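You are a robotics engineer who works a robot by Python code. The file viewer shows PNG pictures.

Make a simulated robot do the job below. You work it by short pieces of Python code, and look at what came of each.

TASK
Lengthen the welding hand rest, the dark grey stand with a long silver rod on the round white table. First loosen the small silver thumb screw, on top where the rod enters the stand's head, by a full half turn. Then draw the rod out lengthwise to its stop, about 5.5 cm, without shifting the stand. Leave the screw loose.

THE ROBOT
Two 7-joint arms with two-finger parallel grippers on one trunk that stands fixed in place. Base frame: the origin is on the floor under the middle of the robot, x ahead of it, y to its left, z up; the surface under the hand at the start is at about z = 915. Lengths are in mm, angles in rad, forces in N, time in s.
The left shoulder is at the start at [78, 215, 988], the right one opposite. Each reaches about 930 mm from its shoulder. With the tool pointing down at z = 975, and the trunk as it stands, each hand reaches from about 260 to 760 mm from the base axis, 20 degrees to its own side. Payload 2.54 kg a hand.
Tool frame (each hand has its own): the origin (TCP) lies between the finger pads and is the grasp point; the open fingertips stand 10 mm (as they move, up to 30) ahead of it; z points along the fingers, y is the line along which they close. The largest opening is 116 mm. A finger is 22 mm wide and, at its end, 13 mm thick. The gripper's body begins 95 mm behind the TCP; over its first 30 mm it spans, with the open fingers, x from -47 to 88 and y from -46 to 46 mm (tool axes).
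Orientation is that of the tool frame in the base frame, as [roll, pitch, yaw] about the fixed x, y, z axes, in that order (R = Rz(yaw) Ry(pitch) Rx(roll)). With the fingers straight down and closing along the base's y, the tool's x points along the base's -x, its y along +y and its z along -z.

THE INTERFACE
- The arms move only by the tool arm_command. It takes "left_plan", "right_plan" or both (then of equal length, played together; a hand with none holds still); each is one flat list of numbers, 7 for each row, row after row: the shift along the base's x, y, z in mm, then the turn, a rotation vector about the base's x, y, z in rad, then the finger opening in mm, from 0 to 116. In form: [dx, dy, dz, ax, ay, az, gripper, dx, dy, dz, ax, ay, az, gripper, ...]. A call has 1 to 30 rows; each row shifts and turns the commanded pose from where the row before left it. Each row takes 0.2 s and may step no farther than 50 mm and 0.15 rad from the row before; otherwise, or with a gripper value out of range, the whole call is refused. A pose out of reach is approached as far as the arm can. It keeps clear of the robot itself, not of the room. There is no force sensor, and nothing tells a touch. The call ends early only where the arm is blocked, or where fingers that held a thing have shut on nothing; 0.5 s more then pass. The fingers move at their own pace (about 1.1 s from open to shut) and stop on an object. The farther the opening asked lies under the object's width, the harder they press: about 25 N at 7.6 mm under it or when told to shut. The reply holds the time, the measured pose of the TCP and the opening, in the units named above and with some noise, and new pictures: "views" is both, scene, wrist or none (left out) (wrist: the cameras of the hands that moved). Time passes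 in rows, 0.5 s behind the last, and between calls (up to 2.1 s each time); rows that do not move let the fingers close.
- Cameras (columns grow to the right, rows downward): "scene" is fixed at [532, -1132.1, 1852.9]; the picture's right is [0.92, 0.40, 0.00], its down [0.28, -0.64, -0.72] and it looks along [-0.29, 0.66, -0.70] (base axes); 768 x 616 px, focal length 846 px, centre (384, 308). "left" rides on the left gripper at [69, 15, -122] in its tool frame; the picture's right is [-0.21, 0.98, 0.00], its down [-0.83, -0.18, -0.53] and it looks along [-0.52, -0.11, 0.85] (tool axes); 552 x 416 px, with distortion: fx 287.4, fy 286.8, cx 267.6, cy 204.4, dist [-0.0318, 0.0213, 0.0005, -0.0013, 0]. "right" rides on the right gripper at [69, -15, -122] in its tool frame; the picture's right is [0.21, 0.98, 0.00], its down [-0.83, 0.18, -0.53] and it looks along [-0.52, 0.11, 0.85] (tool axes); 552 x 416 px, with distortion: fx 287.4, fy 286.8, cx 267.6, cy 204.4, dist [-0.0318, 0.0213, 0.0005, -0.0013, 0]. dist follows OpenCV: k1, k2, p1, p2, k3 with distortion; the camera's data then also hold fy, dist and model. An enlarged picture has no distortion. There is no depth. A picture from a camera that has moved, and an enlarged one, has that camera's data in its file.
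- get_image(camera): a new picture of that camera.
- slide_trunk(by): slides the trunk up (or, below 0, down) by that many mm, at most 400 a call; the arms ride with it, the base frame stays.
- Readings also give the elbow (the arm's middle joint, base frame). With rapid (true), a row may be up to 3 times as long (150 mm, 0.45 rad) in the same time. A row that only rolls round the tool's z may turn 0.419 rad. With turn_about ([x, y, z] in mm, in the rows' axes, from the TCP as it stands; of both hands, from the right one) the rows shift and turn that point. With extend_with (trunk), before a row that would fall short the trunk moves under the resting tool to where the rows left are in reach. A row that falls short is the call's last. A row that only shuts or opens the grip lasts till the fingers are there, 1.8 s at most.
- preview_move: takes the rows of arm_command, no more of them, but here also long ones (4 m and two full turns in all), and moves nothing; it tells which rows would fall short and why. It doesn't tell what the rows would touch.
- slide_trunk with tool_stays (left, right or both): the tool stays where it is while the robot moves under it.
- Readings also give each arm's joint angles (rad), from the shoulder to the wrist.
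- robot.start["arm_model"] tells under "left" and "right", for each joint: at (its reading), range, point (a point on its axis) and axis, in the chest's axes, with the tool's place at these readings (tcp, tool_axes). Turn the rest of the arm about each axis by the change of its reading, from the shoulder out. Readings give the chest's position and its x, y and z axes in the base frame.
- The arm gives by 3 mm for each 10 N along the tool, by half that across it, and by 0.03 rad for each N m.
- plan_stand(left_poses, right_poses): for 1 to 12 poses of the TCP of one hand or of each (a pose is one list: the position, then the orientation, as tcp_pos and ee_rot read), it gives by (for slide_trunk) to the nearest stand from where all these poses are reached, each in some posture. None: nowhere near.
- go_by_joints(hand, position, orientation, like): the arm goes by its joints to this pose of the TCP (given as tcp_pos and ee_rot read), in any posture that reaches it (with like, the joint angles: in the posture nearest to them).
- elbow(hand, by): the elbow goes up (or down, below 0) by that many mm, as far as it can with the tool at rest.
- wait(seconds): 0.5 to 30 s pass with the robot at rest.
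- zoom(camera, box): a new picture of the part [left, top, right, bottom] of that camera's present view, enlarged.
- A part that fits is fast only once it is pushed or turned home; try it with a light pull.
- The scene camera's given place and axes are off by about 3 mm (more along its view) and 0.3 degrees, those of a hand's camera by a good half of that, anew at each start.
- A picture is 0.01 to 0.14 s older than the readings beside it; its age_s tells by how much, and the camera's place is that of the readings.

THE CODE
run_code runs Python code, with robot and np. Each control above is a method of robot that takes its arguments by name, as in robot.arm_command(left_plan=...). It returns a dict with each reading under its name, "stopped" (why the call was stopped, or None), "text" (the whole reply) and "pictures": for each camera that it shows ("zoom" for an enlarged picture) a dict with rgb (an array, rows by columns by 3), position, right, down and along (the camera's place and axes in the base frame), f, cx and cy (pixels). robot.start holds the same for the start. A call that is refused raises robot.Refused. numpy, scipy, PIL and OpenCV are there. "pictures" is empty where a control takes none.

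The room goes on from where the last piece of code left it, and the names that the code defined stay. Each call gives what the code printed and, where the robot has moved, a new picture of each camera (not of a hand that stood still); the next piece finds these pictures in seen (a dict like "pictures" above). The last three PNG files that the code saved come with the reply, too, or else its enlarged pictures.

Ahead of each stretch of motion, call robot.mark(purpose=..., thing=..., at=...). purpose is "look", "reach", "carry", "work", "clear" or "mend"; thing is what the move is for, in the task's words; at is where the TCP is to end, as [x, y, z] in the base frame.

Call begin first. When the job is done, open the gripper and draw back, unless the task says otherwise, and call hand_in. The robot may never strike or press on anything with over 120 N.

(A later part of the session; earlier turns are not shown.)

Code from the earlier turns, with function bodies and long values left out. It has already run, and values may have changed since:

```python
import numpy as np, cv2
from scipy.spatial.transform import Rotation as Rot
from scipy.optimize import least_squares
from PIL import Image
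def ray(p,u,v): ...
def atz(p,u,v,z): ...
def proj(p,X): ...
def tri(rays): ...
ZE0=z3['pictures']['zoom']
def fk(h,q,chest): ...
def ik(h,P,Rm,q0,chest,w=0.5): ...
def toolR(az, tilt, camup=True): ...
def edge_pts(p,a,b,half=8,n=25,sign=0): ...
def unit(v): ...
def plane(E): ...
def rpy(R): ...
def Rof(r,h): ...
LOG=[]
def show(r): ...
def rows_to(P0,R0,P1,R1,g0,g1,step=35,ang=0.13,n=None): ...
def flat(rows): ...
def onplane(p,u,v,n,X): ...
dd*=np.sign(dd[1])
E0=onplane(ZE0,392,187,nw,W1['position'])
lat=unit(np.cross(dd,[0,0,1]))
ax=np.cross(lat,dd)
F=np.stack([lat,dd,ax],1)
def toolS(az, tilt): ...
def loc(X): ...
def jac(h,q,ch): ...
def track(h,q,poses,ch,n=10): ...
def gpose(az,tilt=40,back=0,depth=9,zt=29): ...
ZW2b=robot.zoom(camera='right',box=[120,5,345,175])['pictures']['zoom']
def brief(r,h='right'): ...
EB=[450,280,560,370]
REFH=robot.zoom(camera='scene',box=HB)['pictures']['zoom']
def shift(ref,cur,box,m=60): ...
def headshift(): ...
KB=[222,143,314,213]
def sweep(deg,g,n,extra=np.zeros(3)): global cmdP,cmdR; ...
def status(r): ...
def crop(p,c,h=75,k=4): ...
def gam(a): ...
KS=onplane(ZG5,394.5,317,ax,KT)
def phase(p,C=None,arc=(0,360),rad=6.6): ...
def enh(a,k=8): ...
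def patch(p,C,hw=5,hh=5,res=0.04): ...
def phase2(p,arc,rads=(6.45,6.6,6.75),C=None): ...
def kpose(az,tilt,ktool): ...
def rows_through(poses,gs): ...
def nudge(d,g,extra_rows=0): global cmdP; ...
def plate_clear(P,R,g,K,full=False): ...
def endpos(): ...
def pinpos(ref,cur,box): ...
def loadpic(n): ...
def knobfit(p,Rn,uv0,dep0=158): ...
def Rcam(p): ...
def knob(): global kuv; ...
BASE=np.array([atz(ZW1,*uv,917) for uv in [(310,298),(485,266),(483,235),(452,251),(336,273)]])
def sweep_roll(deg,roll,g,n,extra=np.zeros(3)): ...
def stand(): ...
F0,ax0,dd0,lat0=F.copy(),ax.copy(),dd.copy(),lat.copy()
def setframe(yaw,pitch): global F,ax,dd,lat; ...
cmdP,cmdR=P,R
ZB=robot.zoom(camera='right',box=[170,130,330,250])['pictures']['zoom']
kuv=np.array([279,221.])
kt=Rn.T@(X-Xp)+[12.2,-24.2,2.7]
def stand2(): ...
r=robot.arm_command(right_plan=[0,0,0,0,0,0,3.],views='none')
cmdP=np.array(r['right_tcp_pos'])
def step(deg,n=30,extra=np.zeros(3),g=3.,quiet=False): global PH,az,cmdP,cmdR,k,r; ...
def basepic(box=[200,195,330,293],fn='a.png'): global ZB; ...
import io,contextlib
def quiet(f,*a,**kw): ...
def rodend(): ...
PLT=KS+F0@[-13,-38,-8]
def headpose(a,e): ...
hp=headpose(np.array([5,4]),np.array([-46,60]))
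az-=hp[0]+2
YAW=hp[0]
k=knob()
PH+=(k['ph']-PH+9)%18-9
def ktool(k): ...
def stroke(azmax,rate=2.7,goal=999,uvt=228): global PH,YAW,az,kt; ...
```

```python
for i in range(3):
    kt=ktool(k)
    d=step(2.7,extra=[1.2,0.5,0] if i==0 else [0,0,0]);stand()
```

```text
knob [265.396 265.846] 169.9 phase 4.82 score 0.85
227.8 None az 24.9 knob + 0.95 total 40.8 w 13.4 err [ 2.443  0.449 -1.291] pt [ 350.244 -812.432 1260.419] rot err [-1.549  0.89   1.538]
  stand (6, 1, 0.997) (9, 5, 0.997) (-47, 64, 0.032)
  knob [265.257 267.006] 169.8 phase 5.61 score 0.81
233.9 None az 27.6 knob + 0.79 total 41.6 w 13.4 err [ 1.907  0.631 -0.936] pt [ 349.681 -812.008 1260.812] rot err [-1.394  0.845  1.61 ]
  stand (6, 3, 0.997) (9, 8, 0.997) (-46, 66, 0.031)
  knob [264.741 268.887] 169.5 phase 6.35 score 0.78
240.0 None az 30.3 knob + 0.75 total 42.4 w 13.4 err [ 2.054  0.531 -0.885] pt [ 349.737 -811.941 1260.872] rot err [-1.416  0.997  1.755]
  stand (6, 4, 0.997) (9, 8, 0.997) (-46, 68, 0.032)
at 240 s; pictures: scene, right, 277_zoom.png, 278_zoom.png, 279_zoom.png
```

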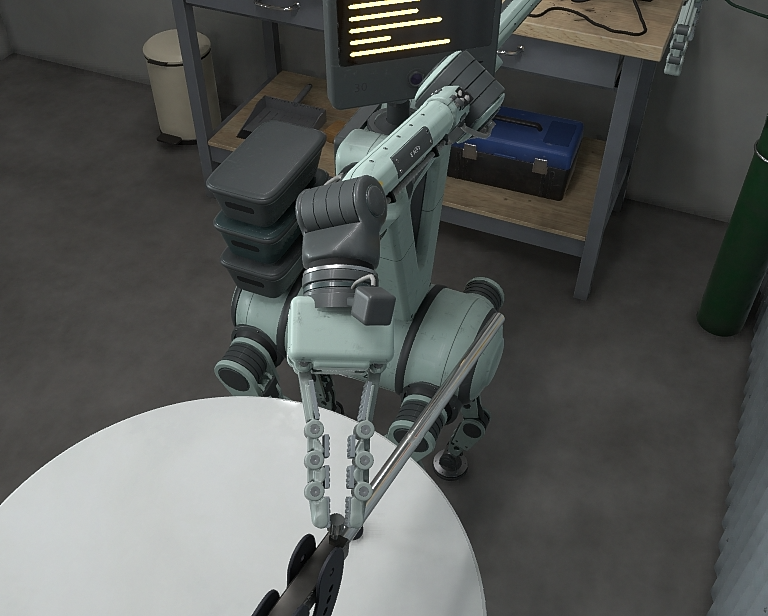

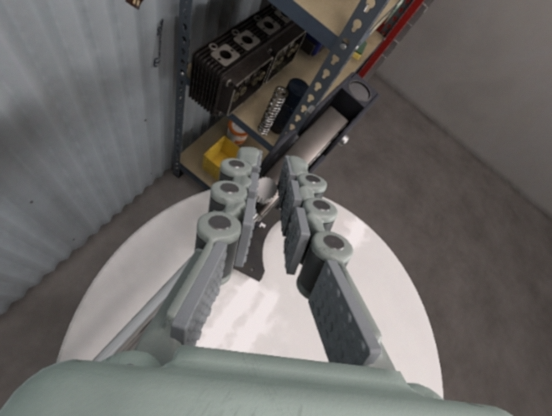

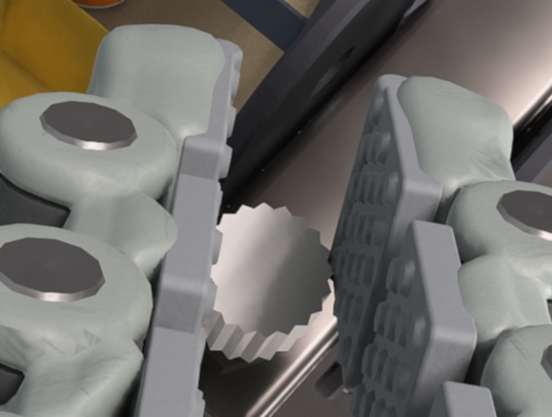

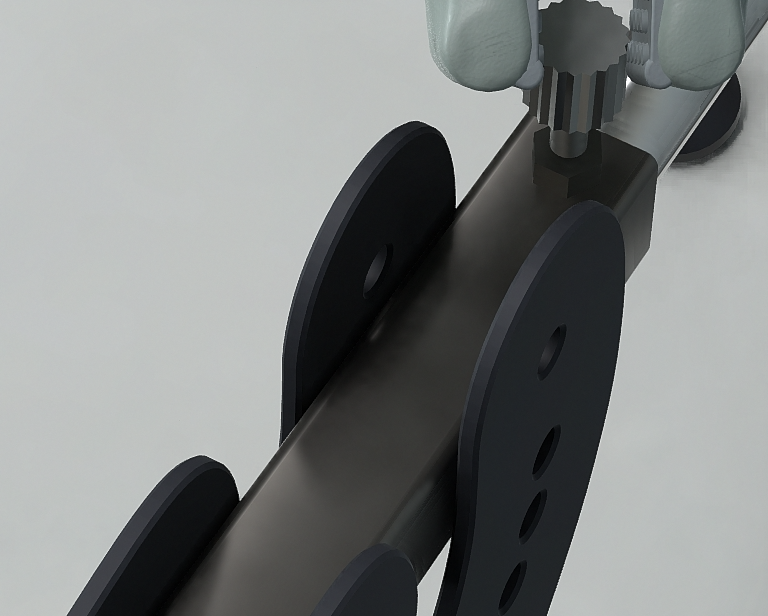

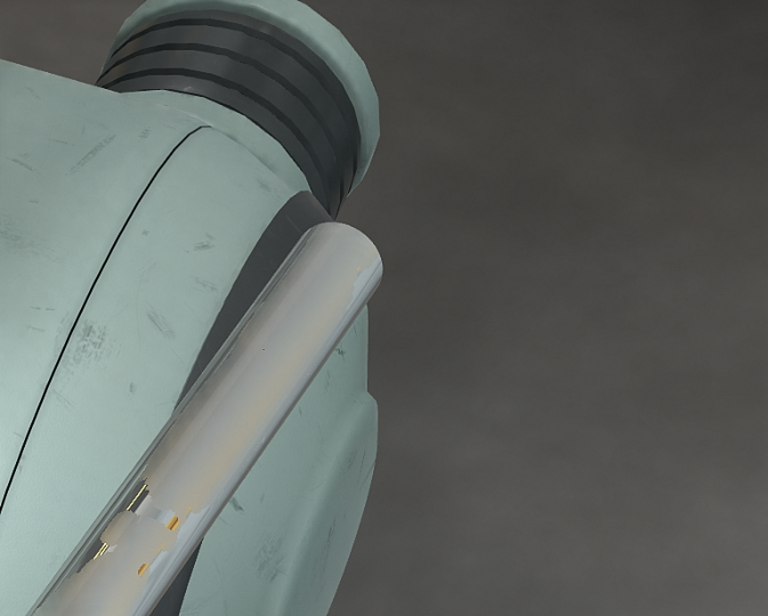

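```python
KTG=np.array([-2.6,0,21.3])
def ktool3(k):
    Rc=Rcam(k['p']);c=Rc.T@(k['C']-k['p']['position'])*0.982+[69,-15,-122]+[0.8,-1.42,0.2];return c
print(ktool3(k))
def knob_wide(guess):
    global kuv,k
    p=robot.zoom(camera='right',box=KB)['pictures']['zoom']
    best=None
    for du,dv in [(0,0),(12,0),(-12,0),(0,24),(0,-24),(24,0),(-24,0),(12,24),(12,-24),(-12,24),(-12,-24),(24,-24),(24,24),(-24,24),(-24,-24),(36,0),(-36,0)]:
        kk=knobfit(p,Rcam(p),(guess[0]+du,guess[1]+dv),164)
        if best is None or kk['score']>best['score']:best=kk
        if best['score']>0.74:break
    best['p']=p;k=best;kuv=k['uv'];print('  knob',k['uv'],round(k['dep'],1),round(k['ph'],1),round(k['score'],2),'tool',ktool3(k));return k
def swingback(az1=-23):
    global r,cmdP,cmdR,az,kt
    kt=ktool(k);Rn=Rof(r,'right');Pn=np.array(r['right_tcp_pos']);R1=toolS(az1,45)
    rv=Rot.from_matrix(R1@Rn.T).as_rotvec();n=int(np.ceil(np.linalg.norm(rv)/0.125))
    sh=R1@(kt-KTG)
    rows=[np.r_[0,0,0,0,0,0,22.]]+[np.r_[np.round(sh/3,1) if i>=n-3 else np.zeros(3),rv/n,22.] for i in range(n)]
    P1=Pn+Rn@kt-R1@KTG
    robot.mark(purpose='reach',thing='thumb screw',at=[float(x) for x in P1])
    r=robot.arm_command(right_plan=flat(rows),views='none',turn_about=[float(x) for x in Rn@kt]);cmdP,cmdR=P1,R1;az=az1;kt=KTG.copy();LOG.append(r);brief(r)
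    knob_wide((280,220));stand()
swingback()
```

```text
[-9.452  0.07  24.008]
243.0 None right [356.2, -795.8, 1275.4] [-2.988, -0.982, -2.145] 21.9 [2.101, 0.304, 1.066, 0.876, 0.84, 1.264, 0.618] [359.4, -337.2, 1221.0] [47.7, 0.8, 1046.9]
  knob [286.601 203.5  ] 164.9 6.2 0.89 tool [-1.677  0.497 23.304]
  stand (6, 4, 0.997) (9, 8, 0.997) (-174, 356, 0.137)
at 243 s; pictures: scene, right, 282_zoom.png, 283_zoom.png, 284_zoom.png
```

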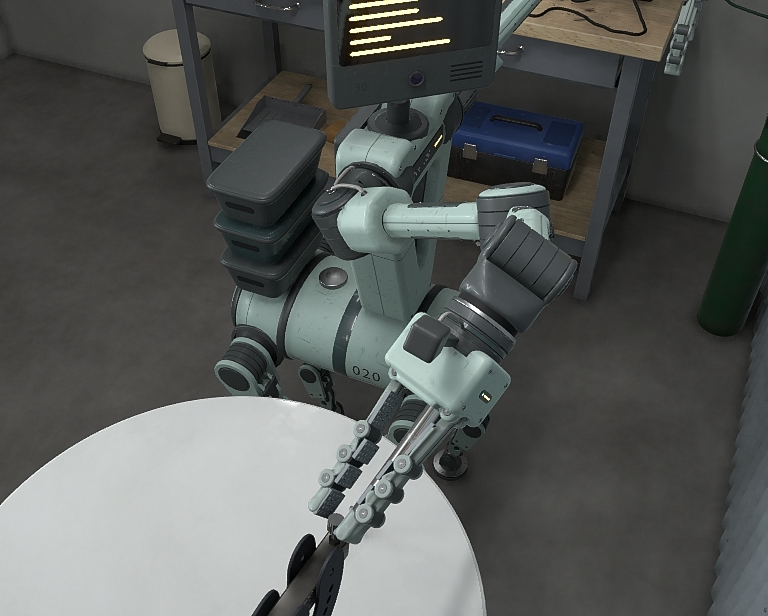

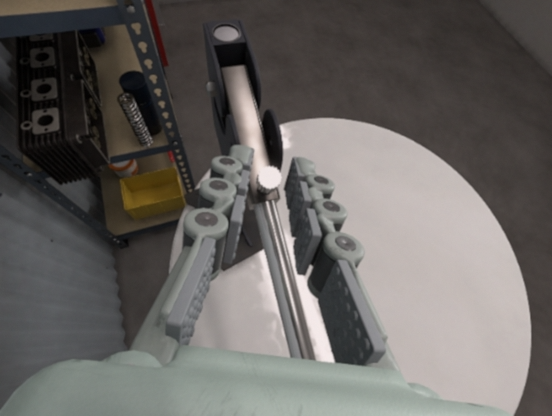

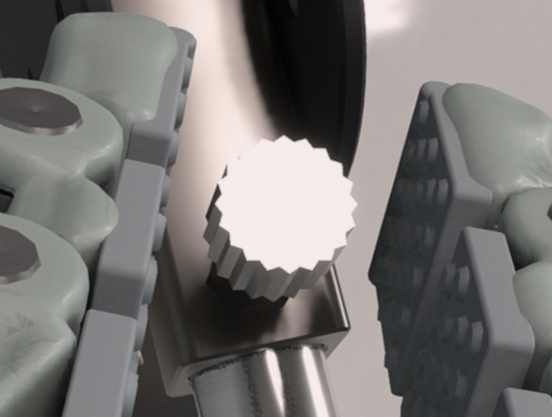

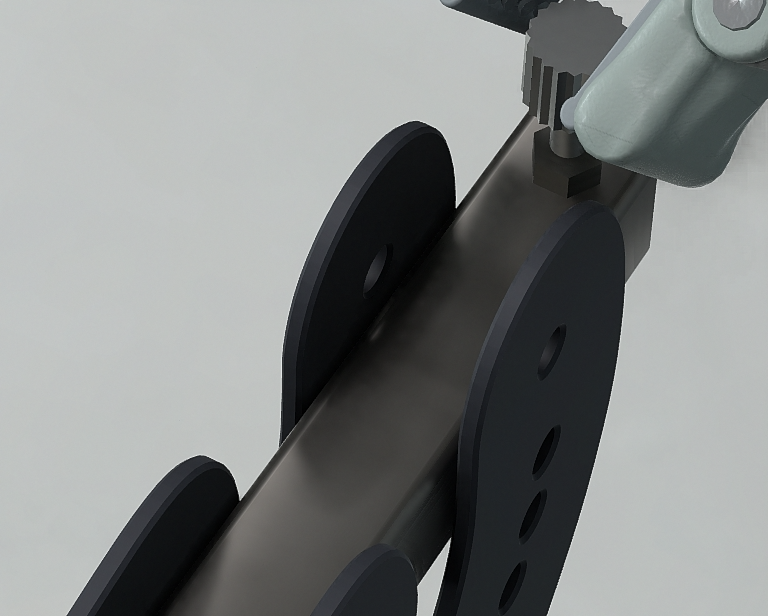

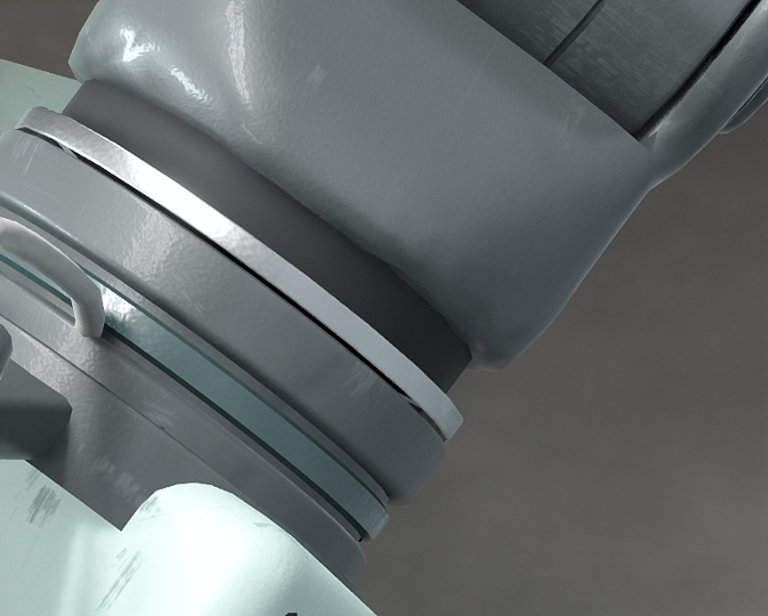

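```python
def grip():
    global r,cmdP,k
    Rn=Rof(r,'right');e=ktool3(k)-KTG-[0.5,0,0.6]
    d=np.round(Rn@e,1) if np.abs(e).max()>0.8 else np.zeros(3)
    robot.mark(purpose='work',thing='thumb screw',at=[float(x) for x in sweep(54,0,1)[1]])
    rows=([np.r_[d,0,0,0,22.]] if d.any() else [])+[np.r_[0,0,0,0,0,0,3.]]
    r=robot.arm_command(right_plan=flat(rows),views='none');cmdP=np.array(r['right_tcp_pos']);brief(r)
    knob_wide((282,214));stand()
grip()
stroke(31,rate=3.6,uvt=218)
```

```text
244.0 None right [354.0, -796.5, 1276.4] [-2.985, -0.985, -2.146] 13.7 [2.101, 0.305, 1.066, 0.878, 0.841, 1.26, 0.616] [360.1, -334.1, 1222.8] [47.7, 1.0, 1047.0]
  knob [278.018 220.614] 164.6 6.4 0.86 tool [-3.082 -0.021 22.218]
  stand (6, 4, 0.997) (9, 8, 0.997) (-190, 356, 0.119)
250.1 az -19.4 +3.88 tot 46.2 uv [278. 220.] dep 164.4 sc 0.82 w 13.7 pt [ 349.2 -812.  1261.8] (6, 4) (-221, 322, 0.112) None
256.2 az -15.8 +4.45 tot 50.7 uv [279. 221.] dep 164.7 sc 0.81 w 13.7 pt [ 350.4 -813.  1261.4] (6, 4) (-253, 291, 0.133) None
262.7 az -12.2 +4.98 tot 55.7 uv [278. 221.] dep 164.9 sc 0.79 w 13.1 pt [ 350.3 -812.  1260.8] (6, 4) (-49, 79, 0.039) [ 0.8 -2.2  1.   0.3]
268.8 az -8.6 +4.75 tot 60.4 uv [278. 221.] dep 165.0 sc 0.77 w 13.1 pt [ 349.2 -812.2 1261. ] (6, 4) (-51, 83, 0.034) [ 0.8 -2.3  1.   0.3]
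274.9 az -5.0 +5.10 tot 65.5 uv [278. 221.] dep 164.5 sc 0.80 w 13.1 pt [ 348.7 -811.8 1260.7] (6, 4) (-53, 87, 0.032) [ 0.8 -2.4  1.   0.3]
281.0 az -1.4 +4.07 tot 69.6 uv [278. 221.] dep 164.4 sc 0.83 w 13.1 pt [ 350.6 -811.3 1260.8] (6, 4) (-54, 91, 0.031) [ 0.8 -2.5  1.   0.3]
287.2 az 2.2 +4.69 tot 74.2 uv [279. 221.] dep 164.1 sc 0.80 w 13.1 pt [ 349.7 -812.3 1259.3] (6, 4) (-56, 95, 0.032) [ 0.9 -2.6  0.9  0.4]
293.4 az 5.8 +3.89 tot 78.1 uv [279. 221.] dep 164.5 sc 0.83 w 13.1 pt [ 349.7 -812.3 1260.9] (5, 6) (-57, 97, 0.032) [ 0.9 -2.6  1.   0.1]
299.4 az 9.4 +3.77 tot 81.9 uv [279. 221.] dep 164.9 sc 0.84 w 13.1 pt [ 350.  -812.6 1258.8] (5, 6) (-58, 99, 0.033) [ 0.9 -2.7  0.9  0.1]
305.5 az 12.9 +3.96 tot 85.8 uv [278. 221.] dep 164.9 sc 0.89 w 13.1 pt [ 349.9 -813.1 1259.1] (5, 6) (-59, 101, 0.034) [ 0.9 -2.7  0.9  0.1]
311.6 az 16.5 +3.42 tot 89.2 uv [279. 222.] dep 164.8 sc 0.90 w 13.1 pt [ 349.5 -812.2 1259.2] (5, 5) (-60, 103, 0.037) [ 0.9 -2.8  0.9  0.2]
317.9 az 20.1 +4.30 tot 93.5 uv [278. 222.] dep 164.9 sc 0.90 w 13.1 pt [ 350.1 -811.7 1259.9] (5, 5) (-61, 105, 0.041) [ 0.9 -2.9  0.9  0.2]
324.0 az 23.6 +4.26 tot 97.7 uv [279. 223.] dep 165.5 sc 0.87 w 13.1 pt [ 349.3 -812.4 1258.5] (4, 4) (-67, 106, 0.043) [ 1.  -2.9  0.7  0.4]
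330.2 az 27.2 +3.17 tot 100.9 uv [278. 223.] dep 165.4 sc 0.87 w 13.1 pt [ 350.1 -811.7 1258.1] (3, 5) (-67, 108, 0.037) [ 1.  -3.   0.7  0.2]
336.3 az 30.9 +3.79 tot 104.7 uv [278. 223.] dep 165.5 sc 0.84 w 13.1 pt [ 349.1 -811.3 1258. ] (4, 4) (-66, 109, 0.038) [ 1.  -3.   0.7  0.4]
at 336 s; pictures: scene, right, 349_zoom.png, 350_zoom.png, 351_zoom.png
```

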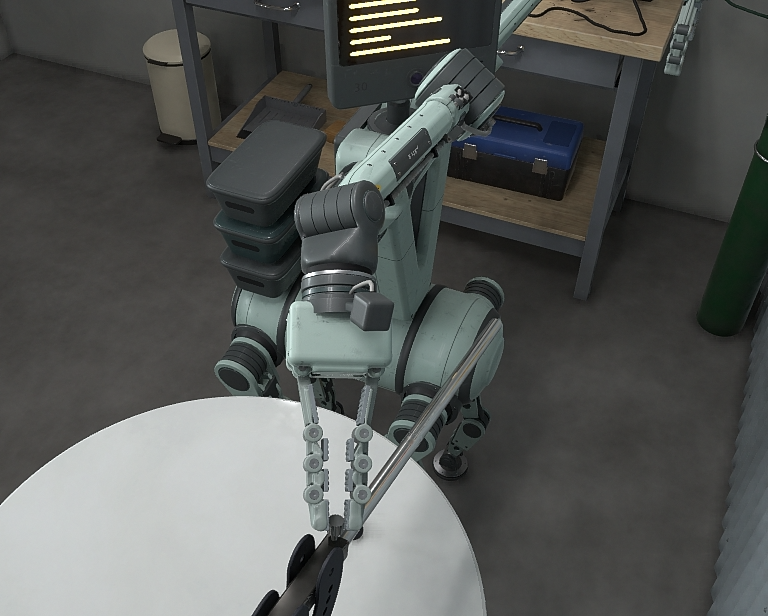

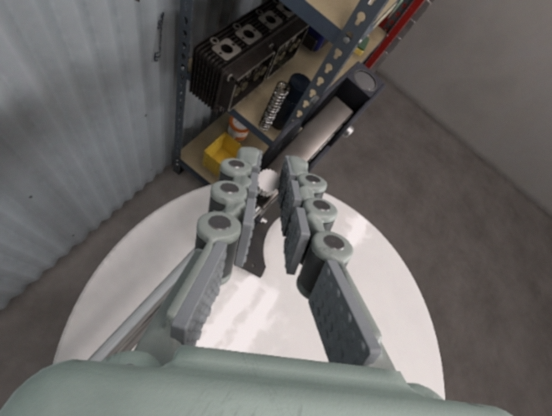

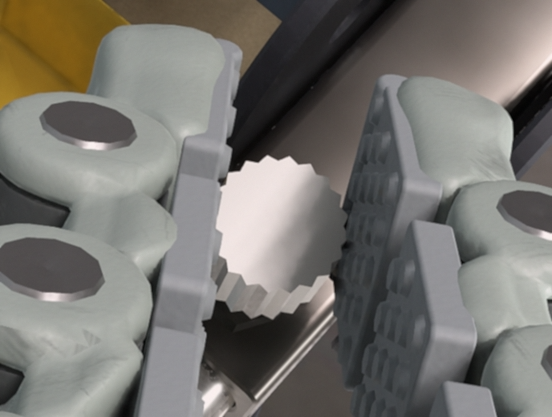

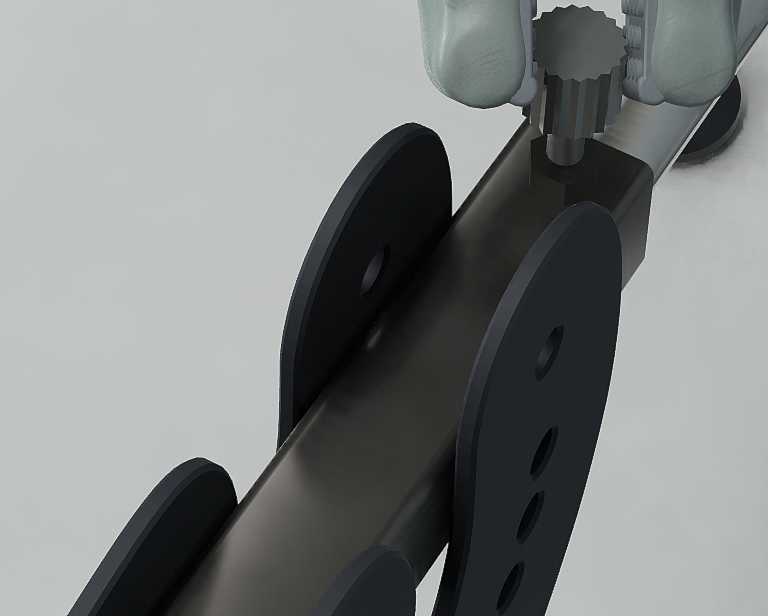

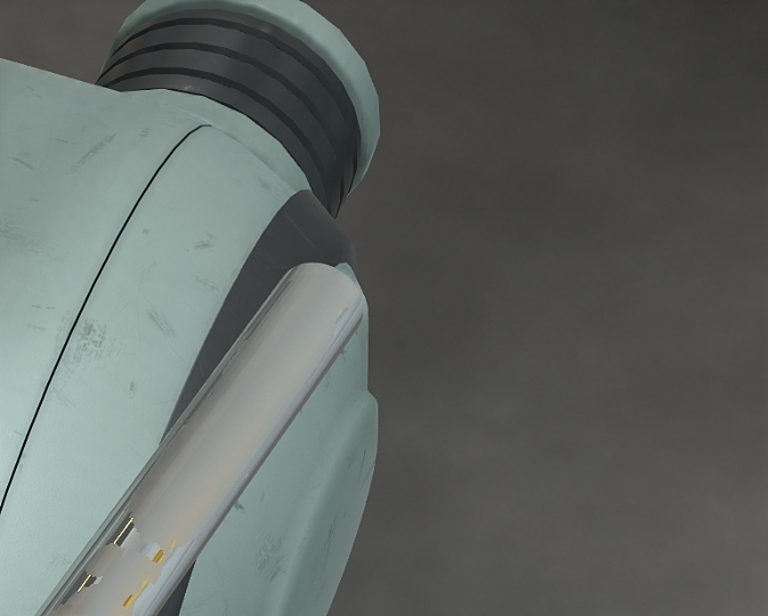

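```python
def true_az():
    Rn=Rof(r,'right');y=F.T@Rn[:,1];return np.degrees(np.arctan2(-y[1],-y[0]))
print('hand az',true_az(),'PH',PH,k['ph'])
swingback(-21)
grip();print(true_az())
kt=ktool(k);d=step(9,n=2);stand()
```

```text
hand az 32.28321868262807 PH 104.684099515763 14.665631090593601
339.0 None right [357.6, -796.1, 1272.8] [-2.995, -1.006, -2.103] 21.9 [2.084, 0.272, 1.08, 0.953, 0.857, 1.197, 0.559] [363.7, -329.1, 1216.7] [48.0, 1.2, 1047.2]
  knob [296.924 214.777] 165.2 14.7 0.89 tool [-2.472  1.667 22.992]
  stand (4, 4, 0.994) (8, 10, 0.994) (-185, 359, 0.162)
340.1 None right [354.5, -796.9, 1274.7] [-2.992, -1.008, -2.101] 13.7 [2.082, 0.269, 1.082, 0.965, 0.86, 1.189, 0.55] [365.8, -323.7, 1220.0] [47.8, 1.2, 1047.2]
  knob [278.82  221.309] 165.0 14.8 0.86 tool [-3.267  0.09  22.458]
  stand (3, 5, 0.994) (7, 10, 0.994) (-206, 353, 0.117)
-20.695213787085383
  knob [278.43  221.205] 164.5 phase 5.74 score 0.81
340.9 None az -12 knob + 9.06 total 113.7 w 13.7 err [-0.091  2.01  -1.558] pt [ 348.77  -811.333 1258.567] rot err [-0.391  0.086  0.269]
  stand (3, 5, 0.994) (7, 10, 0.994) (-69, 111, 0.053)
at 341 s; pictures: scene, right, 362_zoom.png, 363_zoom.png, 364_zoom.png
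```

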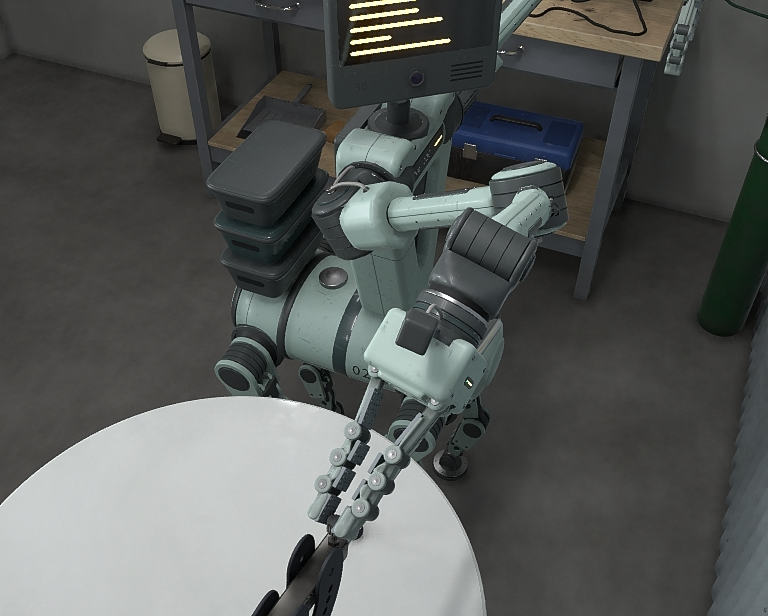

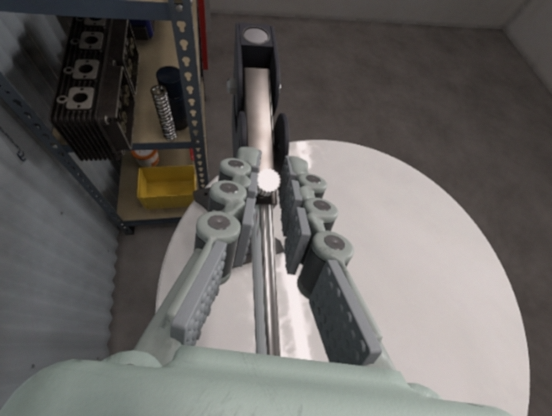

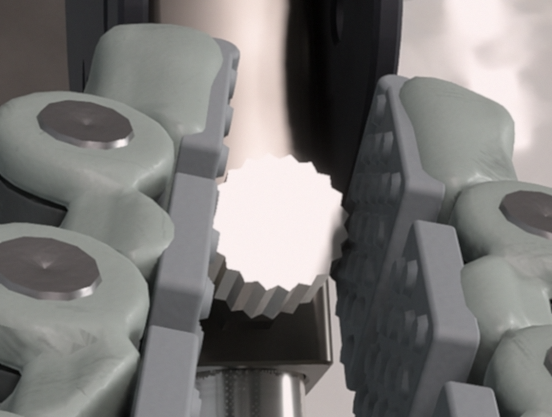

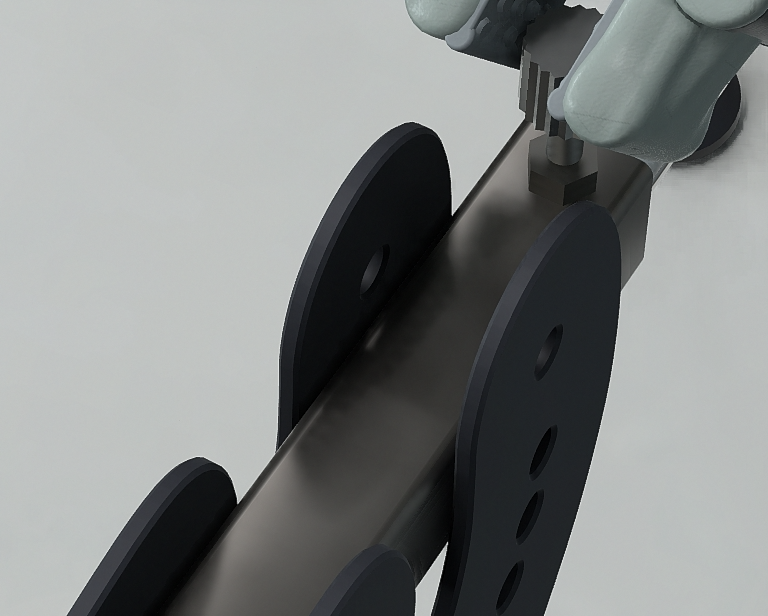

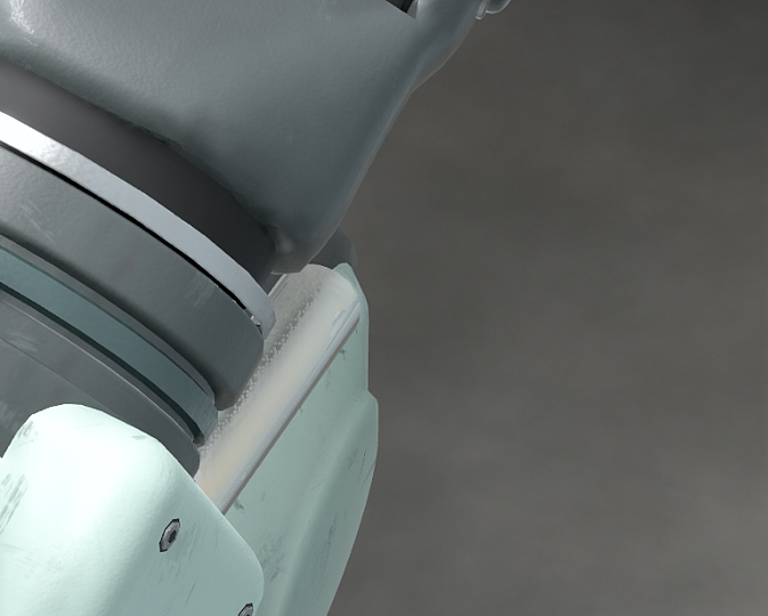

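```python
def fast(deg,n):
    global PH,kt
    kt=ktool(k);P0_=PH;a0=true_az();step(deg,n=n);h=true_az()-a0
    slip=(P0_+h-k['ph']+9)%18-9;PH=P0_+h-slip;print('hand',h,'slip',slip,'TOTAL',PH);stand();return slip
sl=fast(43,8)
```

```text
knob [278.623 220.596] 164.8 phase 12.52 score 0.86
342.8 None az 31 knob + 6.78 total 120.5 w 13.7 err [ 0.701  1.196 -1.941] pt [ 349.769 -811.888 1258.611] rot err [-0.523 -0.268  0.59 ]
hand 43.22776311458182 slip 0.44697797624743885 TOTAL 156.52134370685147
  stand (3, 4, 0.993) (7, 10, 0.995) (-71, 114, 0.037)
at 343 s; pictures: scene, right, 367_zoom.png, 368_zoom.png, 369_zoom.png
```

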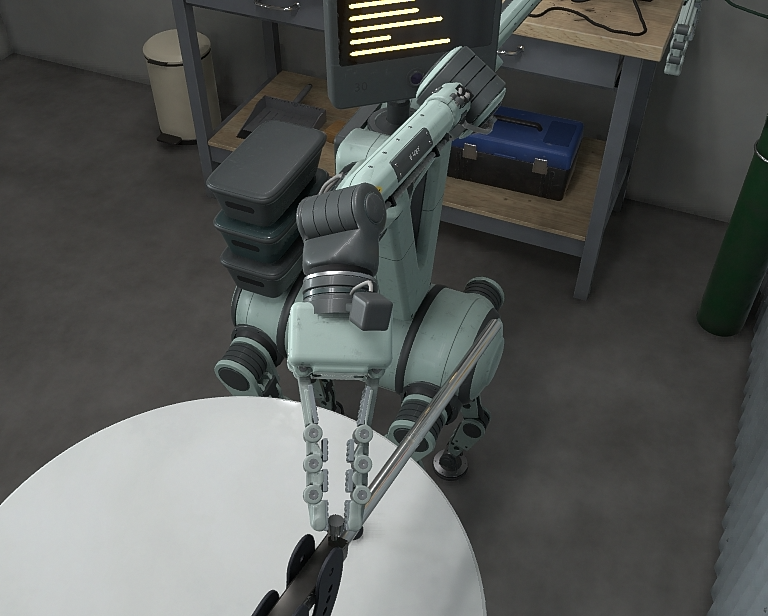

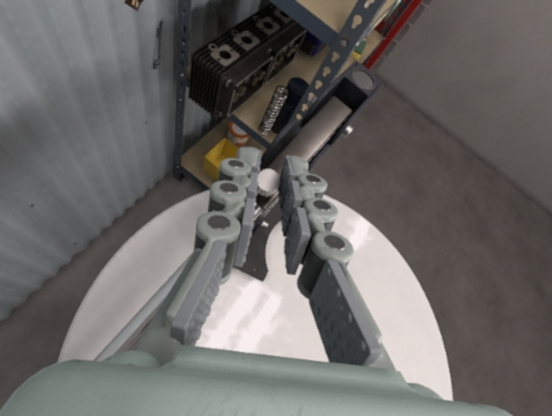

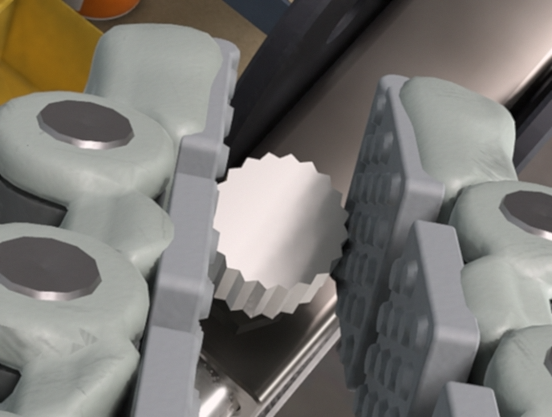

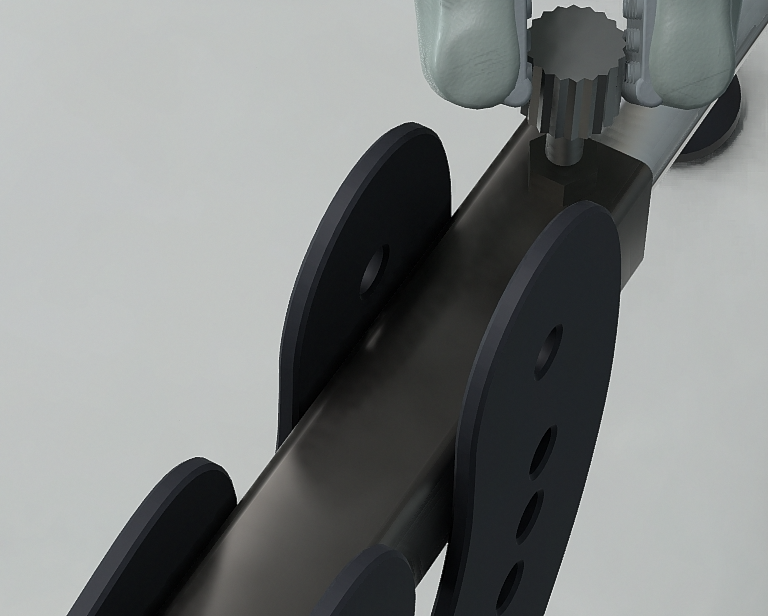

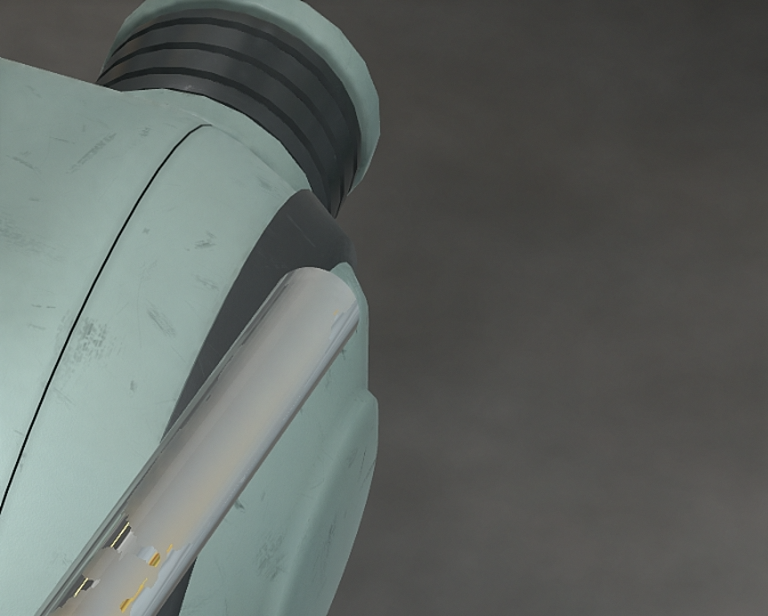

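```python
swingback(-18)
grip();print(true_az(),k['ph'])
sl=fast(44,8)
```

```text
345.2 None right [353.4, -794.7, 1271.7] [-3.02, -0.999, -2.039] 22.4 [2.098, 0.253, 1.103, 0.995, 0.864, 1.168, 0.496] [361.2, -321.5, 1223.4] [48.0, 1.2, 1047.2]
  knob [273.352 204.896] 164.2 11.0 0.86 tool [-1.773 -0.762 22.655]
  stand (3, 5, 0.994) (7, 10, 0.994) (-230, 324, 0.103)
346.1 None right [354.0, -795.4, 1271.5] [-3.014, -1.002, -2.046] 13.2 [2.096, 0.253, 1.103, 0.995, 0.864, 1.164, 0.499] [361.2, -321.5, 1223.4] [47.9, 1.2, 1047.2]
  knob [281.416 215.925] 163.8 13.8 0.85 tool [-2.283  0.118 21.725]
  stand (1, 2, 0.993) (6, 8, 0.992) (-228, 332, 0.103)
-18.55592448392184 13.829718086469821
  knob [280.464 218.692] 163.8 phase 0.19 score 0.89
348.3 None az 26 knob + 5.66 total 162.2 w 13.6 err [ 1.097  0.577 -0.169] pt [ 349.84  -811.27  1257.823] rot err [ 0.166  0.436 -0.224]
hand 44.444188197235675 slip 2.7801422695813187 TOTAL 198.1853896345058
  stand (1, 2, 0.993) (6, 8, 0.992) (-86, 112, 0.055)
at 348 s; pictures: scene, right, 380_zoom.png, 381_zoom.png, 382_zoom.png
```

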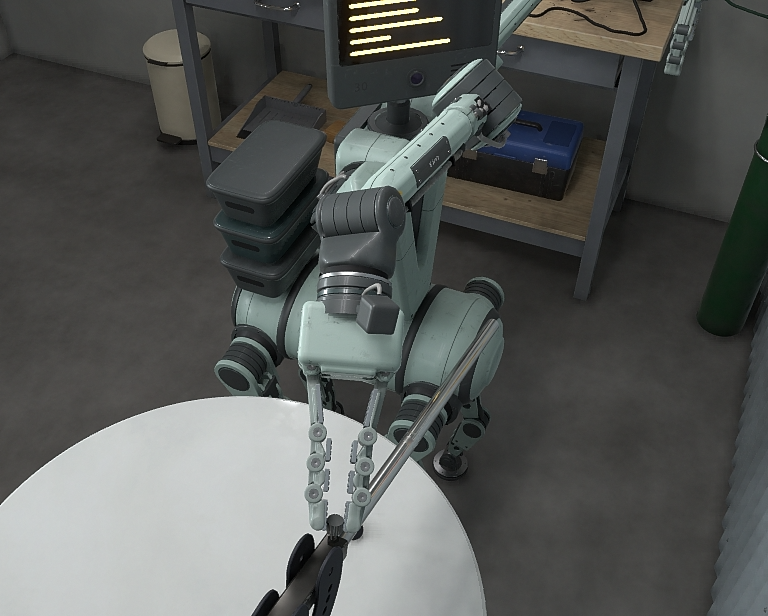

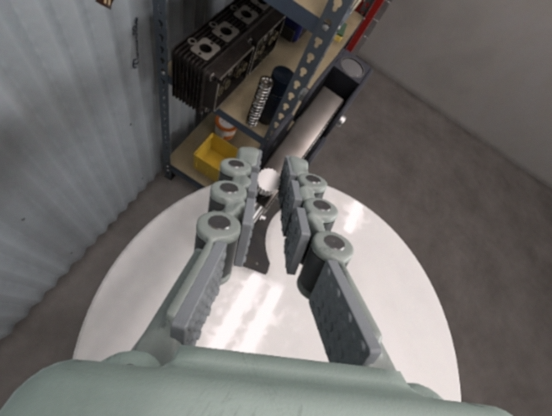

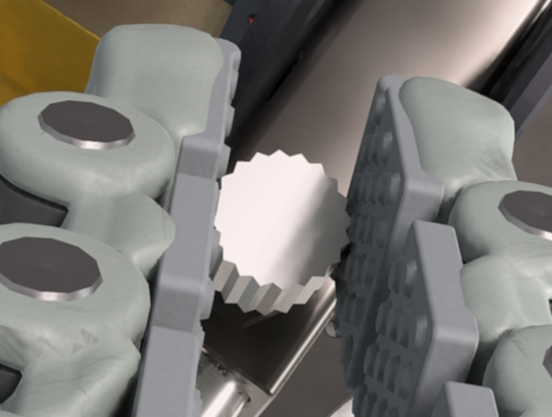

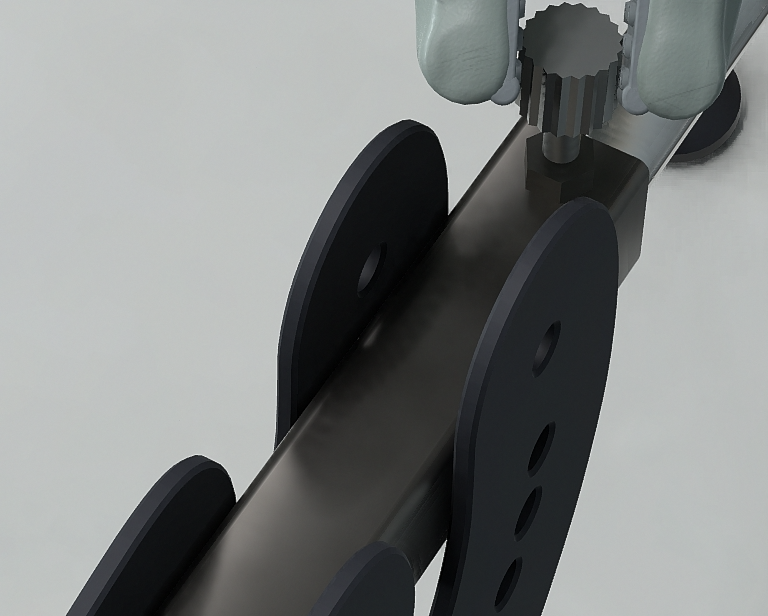

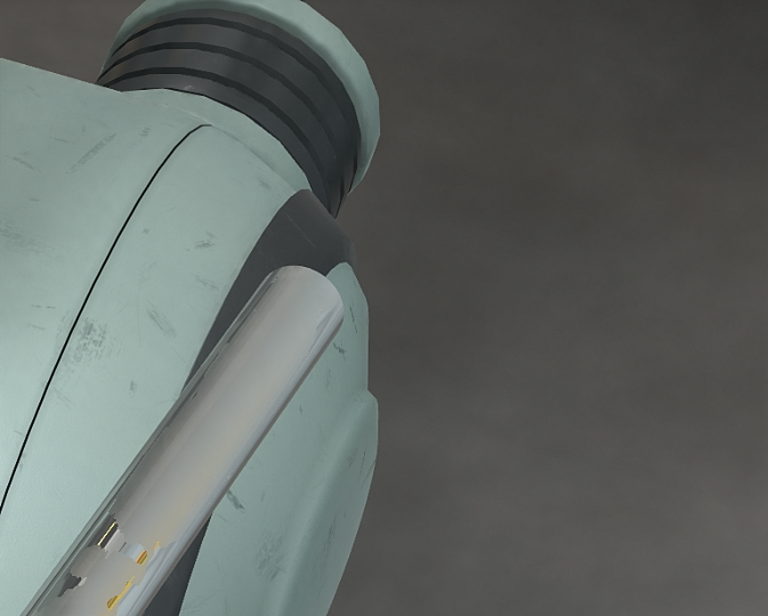

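```python
robot.mark(purpose='work',thing='thumb screw',at=[float(x) for x in sweep(6,0,1)[1]])
sl=fast(6,2)
```

```text
knob [281.069 216.352] 164.1 phase 16.15 score 0.87
349.2 None az 32 knob + -2.03 total 196.2 w 13.0 err [0.865 0.079 1.17 ] pt [ 349.456 -811.529 1258.884] rot err [ 0.441  0.568 -0.312]
hand 5.949697974874589 slip 7.984223833877195 TOTAL 196.1508637755032
  stand (1, 2, 0.992) (6, 8, 0.992) (-86, 112, 0.05)
at 349 s; pictures: scene, right, 385_zoom.png, 386_zoom.png, 387_zoom.png
```

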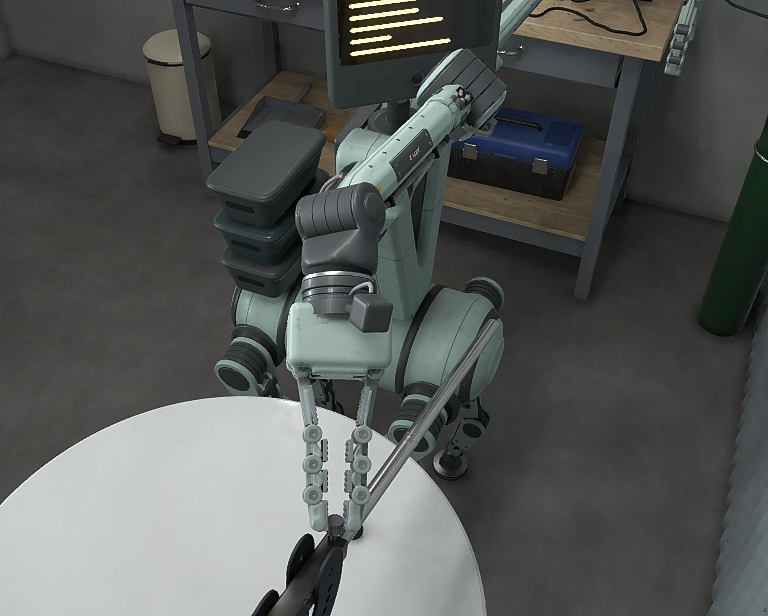

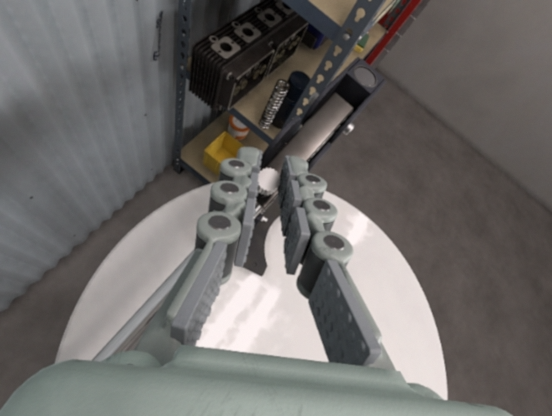

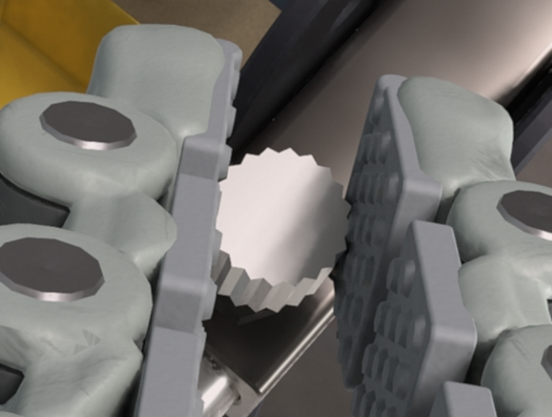

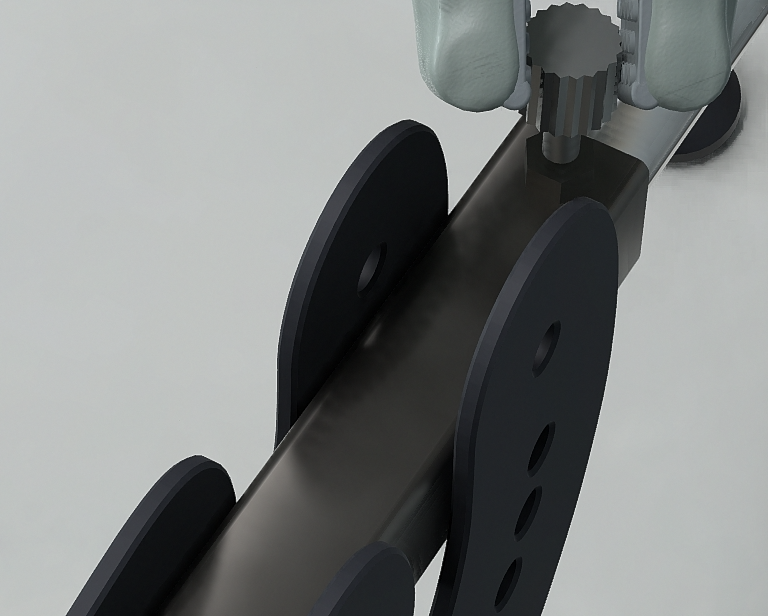

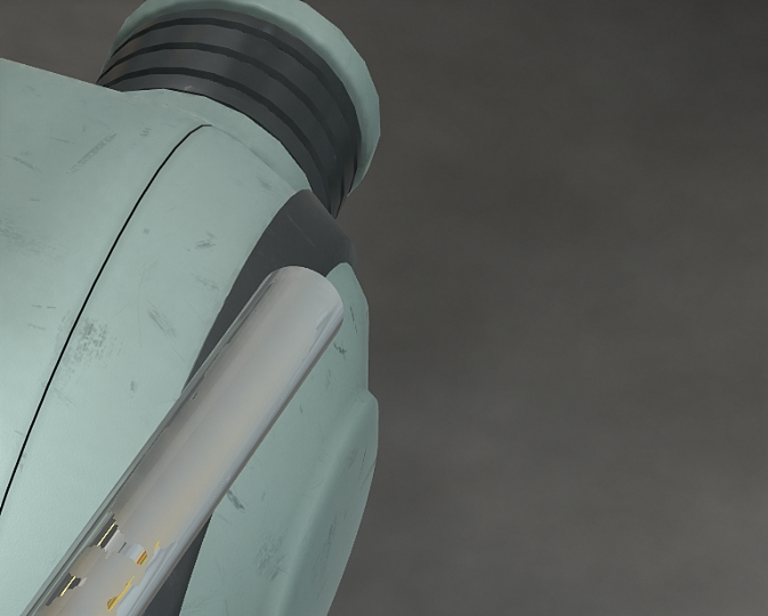

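```python
PH=178.15
robot.mark(purpose='work',thing='thumb screw',at=[float(x) for x in sweep(5,0,1)[1]])
kt=ktool(k);step(5,n=3,extra=[0,0.2,0.8]);stand()
```

```text
knob [280.288 217.768] 163.3 phase 0.35 score 0.82
350.0 None az 37 knob + 2.2 total 180.4 w 13.0 err [0.591 0.392 0.709] pt [ 349.315 -811.333 1259.096] rot err [ 0.535  0.411 -0.522]
  stand (1, 2, 0.993) (6, 9, 0.993) (-86, 113, 0.044)
at 350 s; pictures: scene, right, 390_zoom.png, 391_zoom.png, 392_zoom.png
```

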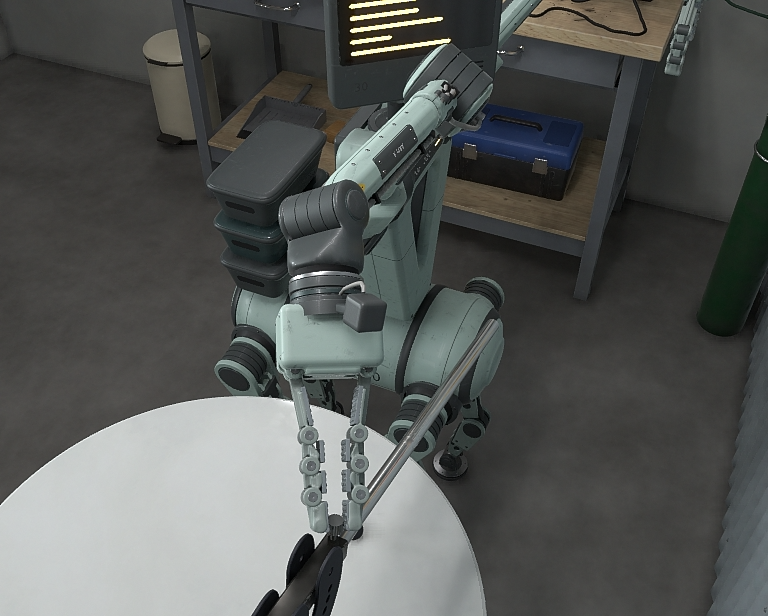

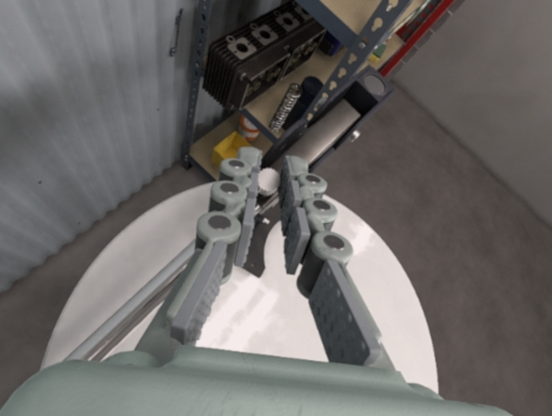

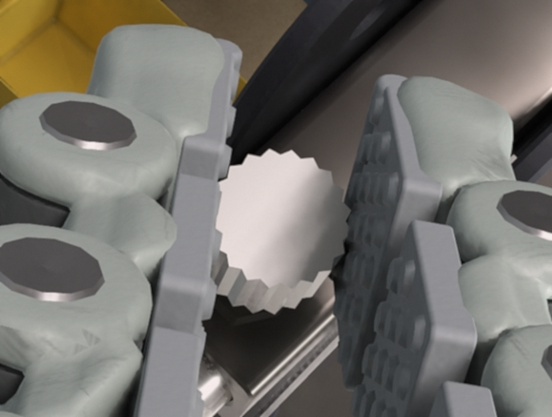

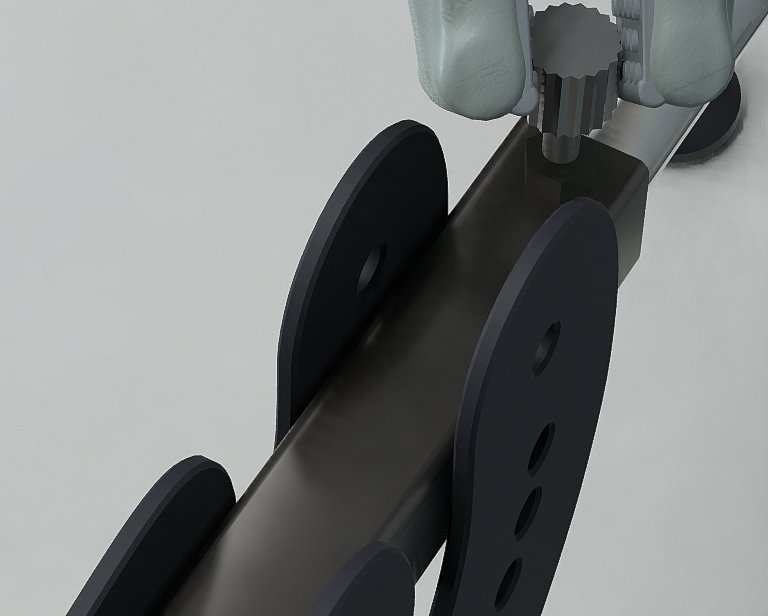

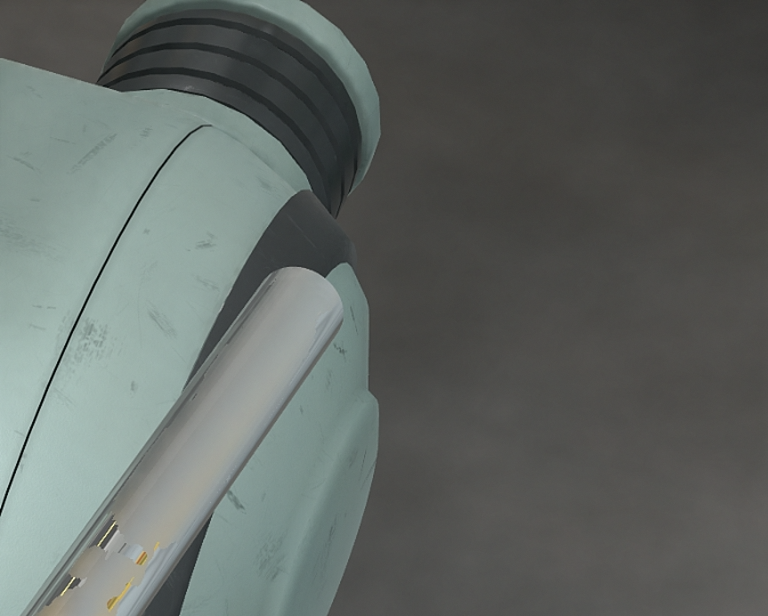

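```python
hp=headpose(np.array([1,2]),np.array([-86,113]));print(hp);setframe(*hp[:2])
def headT(x):
    Rr=Rot.from_euler('z',x[0],degrees=True).as_matrix()@Rot.from_rotvec(lat0*np.radians(x[1])).as_matrix()
    piv=KS+F0@[0,-80,-30];return lambda X:piv+Rr@(X-piv)+[x[2],x[3],0]
E1=headT(hp)(E0);K1=headT(hp)(KS);print(E1,K1,dd)
KM=np.array([349.5,-811.5,1259.])
qR=np.array(r['right_joint angles']);qL=np.array(r['left_joint angles']);ch=np.array(r['chest position'])
for azh in (0,):
    Rh=toolS(azh,45);Ph=KM-Rh@[25.4,0,5.3]
    q=track('right',qR,[(Ph,Rh)],ch)[0];PR=fk('right',q,ch)[2];print(q,PR[[1,3,5]],Ph)
PL0=np.array(r['left_tcp_pos']);RL0=Rof(r,'left')
def segd(a,b,c,d):
    t=np.linspace(0,1,30)[:,None];return np.linalg.norm((a+t*(b-a))[:,None]-(c+t*(d-c))[None],axis=2).min()
for nm,Rg in [('side',np.stack([-lat,np.cross(-dd,-lat),-dd],1)),('down',toolS(0,90,False)),('up',toolS(0,90,True)),('az-45 side',F@Rot.from_euler('z',-45,degrees=True).as_matrix()@F.T@np.stack([-lat,np.cross(-dd,-lat),-dd],1))]:
    q=qL.copy()
    for back in (90,-10,50):
        Pg=E1+dd*back
        q=track('left',q,[(Pg,Rg)],ch,n=20)[0];pts=fk('left',q,ch)[2];cam=Pg+Rg@[75,15,-135]
        print(nm,back,q,pts[3],pts[5],'d hand',round(min(segd(pts[5],Pg,PR[1],PR[3]),segd(pts[5],Pg,PR[3],PR[5]))),'d cam',round(min(segd(cam,cam,PR[1],PR[3]),segd(cam,cam,PR[3],PR[5]))))
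    print(np.linalg.norm(Rot.from_matrix(Rg@RL0.T).as_rotvec()),robot.preview_move(left_plan=flat([np.r_[E1+90*dd-PL0,Rot.from_matrix(Rg@RL0.T).as_rotvec(),40]]))['text'])
```

```text
[ 1.348 -3.252  0.437  0.573]
[ 366.295 -415.076 1121.512] [ 350.388 -811.5   1261.719] [ 0.043  0.97  -0.24 ]
[ 2.183  0.106  1.288  1.338  1.007  0.845 -0.009] [[  78.8   -214.9   1046.9  ]
 [ 358.846 -271.02  1250.187]
 [ 359.137 -592.878 1361.475]] [ 350.28  -793.85  1239.997]
Traceback (most recent call last):
  File "code66", line 15, in <module>
    for nm,Rg in [('side',np.stack([-lat,np.cross(-dd,-lat),-dd],1)),('down',toolS(0,90,False)),('up',toolS(0,90,True)),('az-45 side',F@Rot.from_euler('z',-45,degrees=True).as_matrix()@F.T@np.stack([-lat,np.cross(-dd,-lat),-dd],1))]:
                                                                             ~~~~~^^^^^^^^^^^^
TypeError: toolS() takes 2 positional arguments but 3 were given
at 350 s; pictures: none, as the robot has not moved
```

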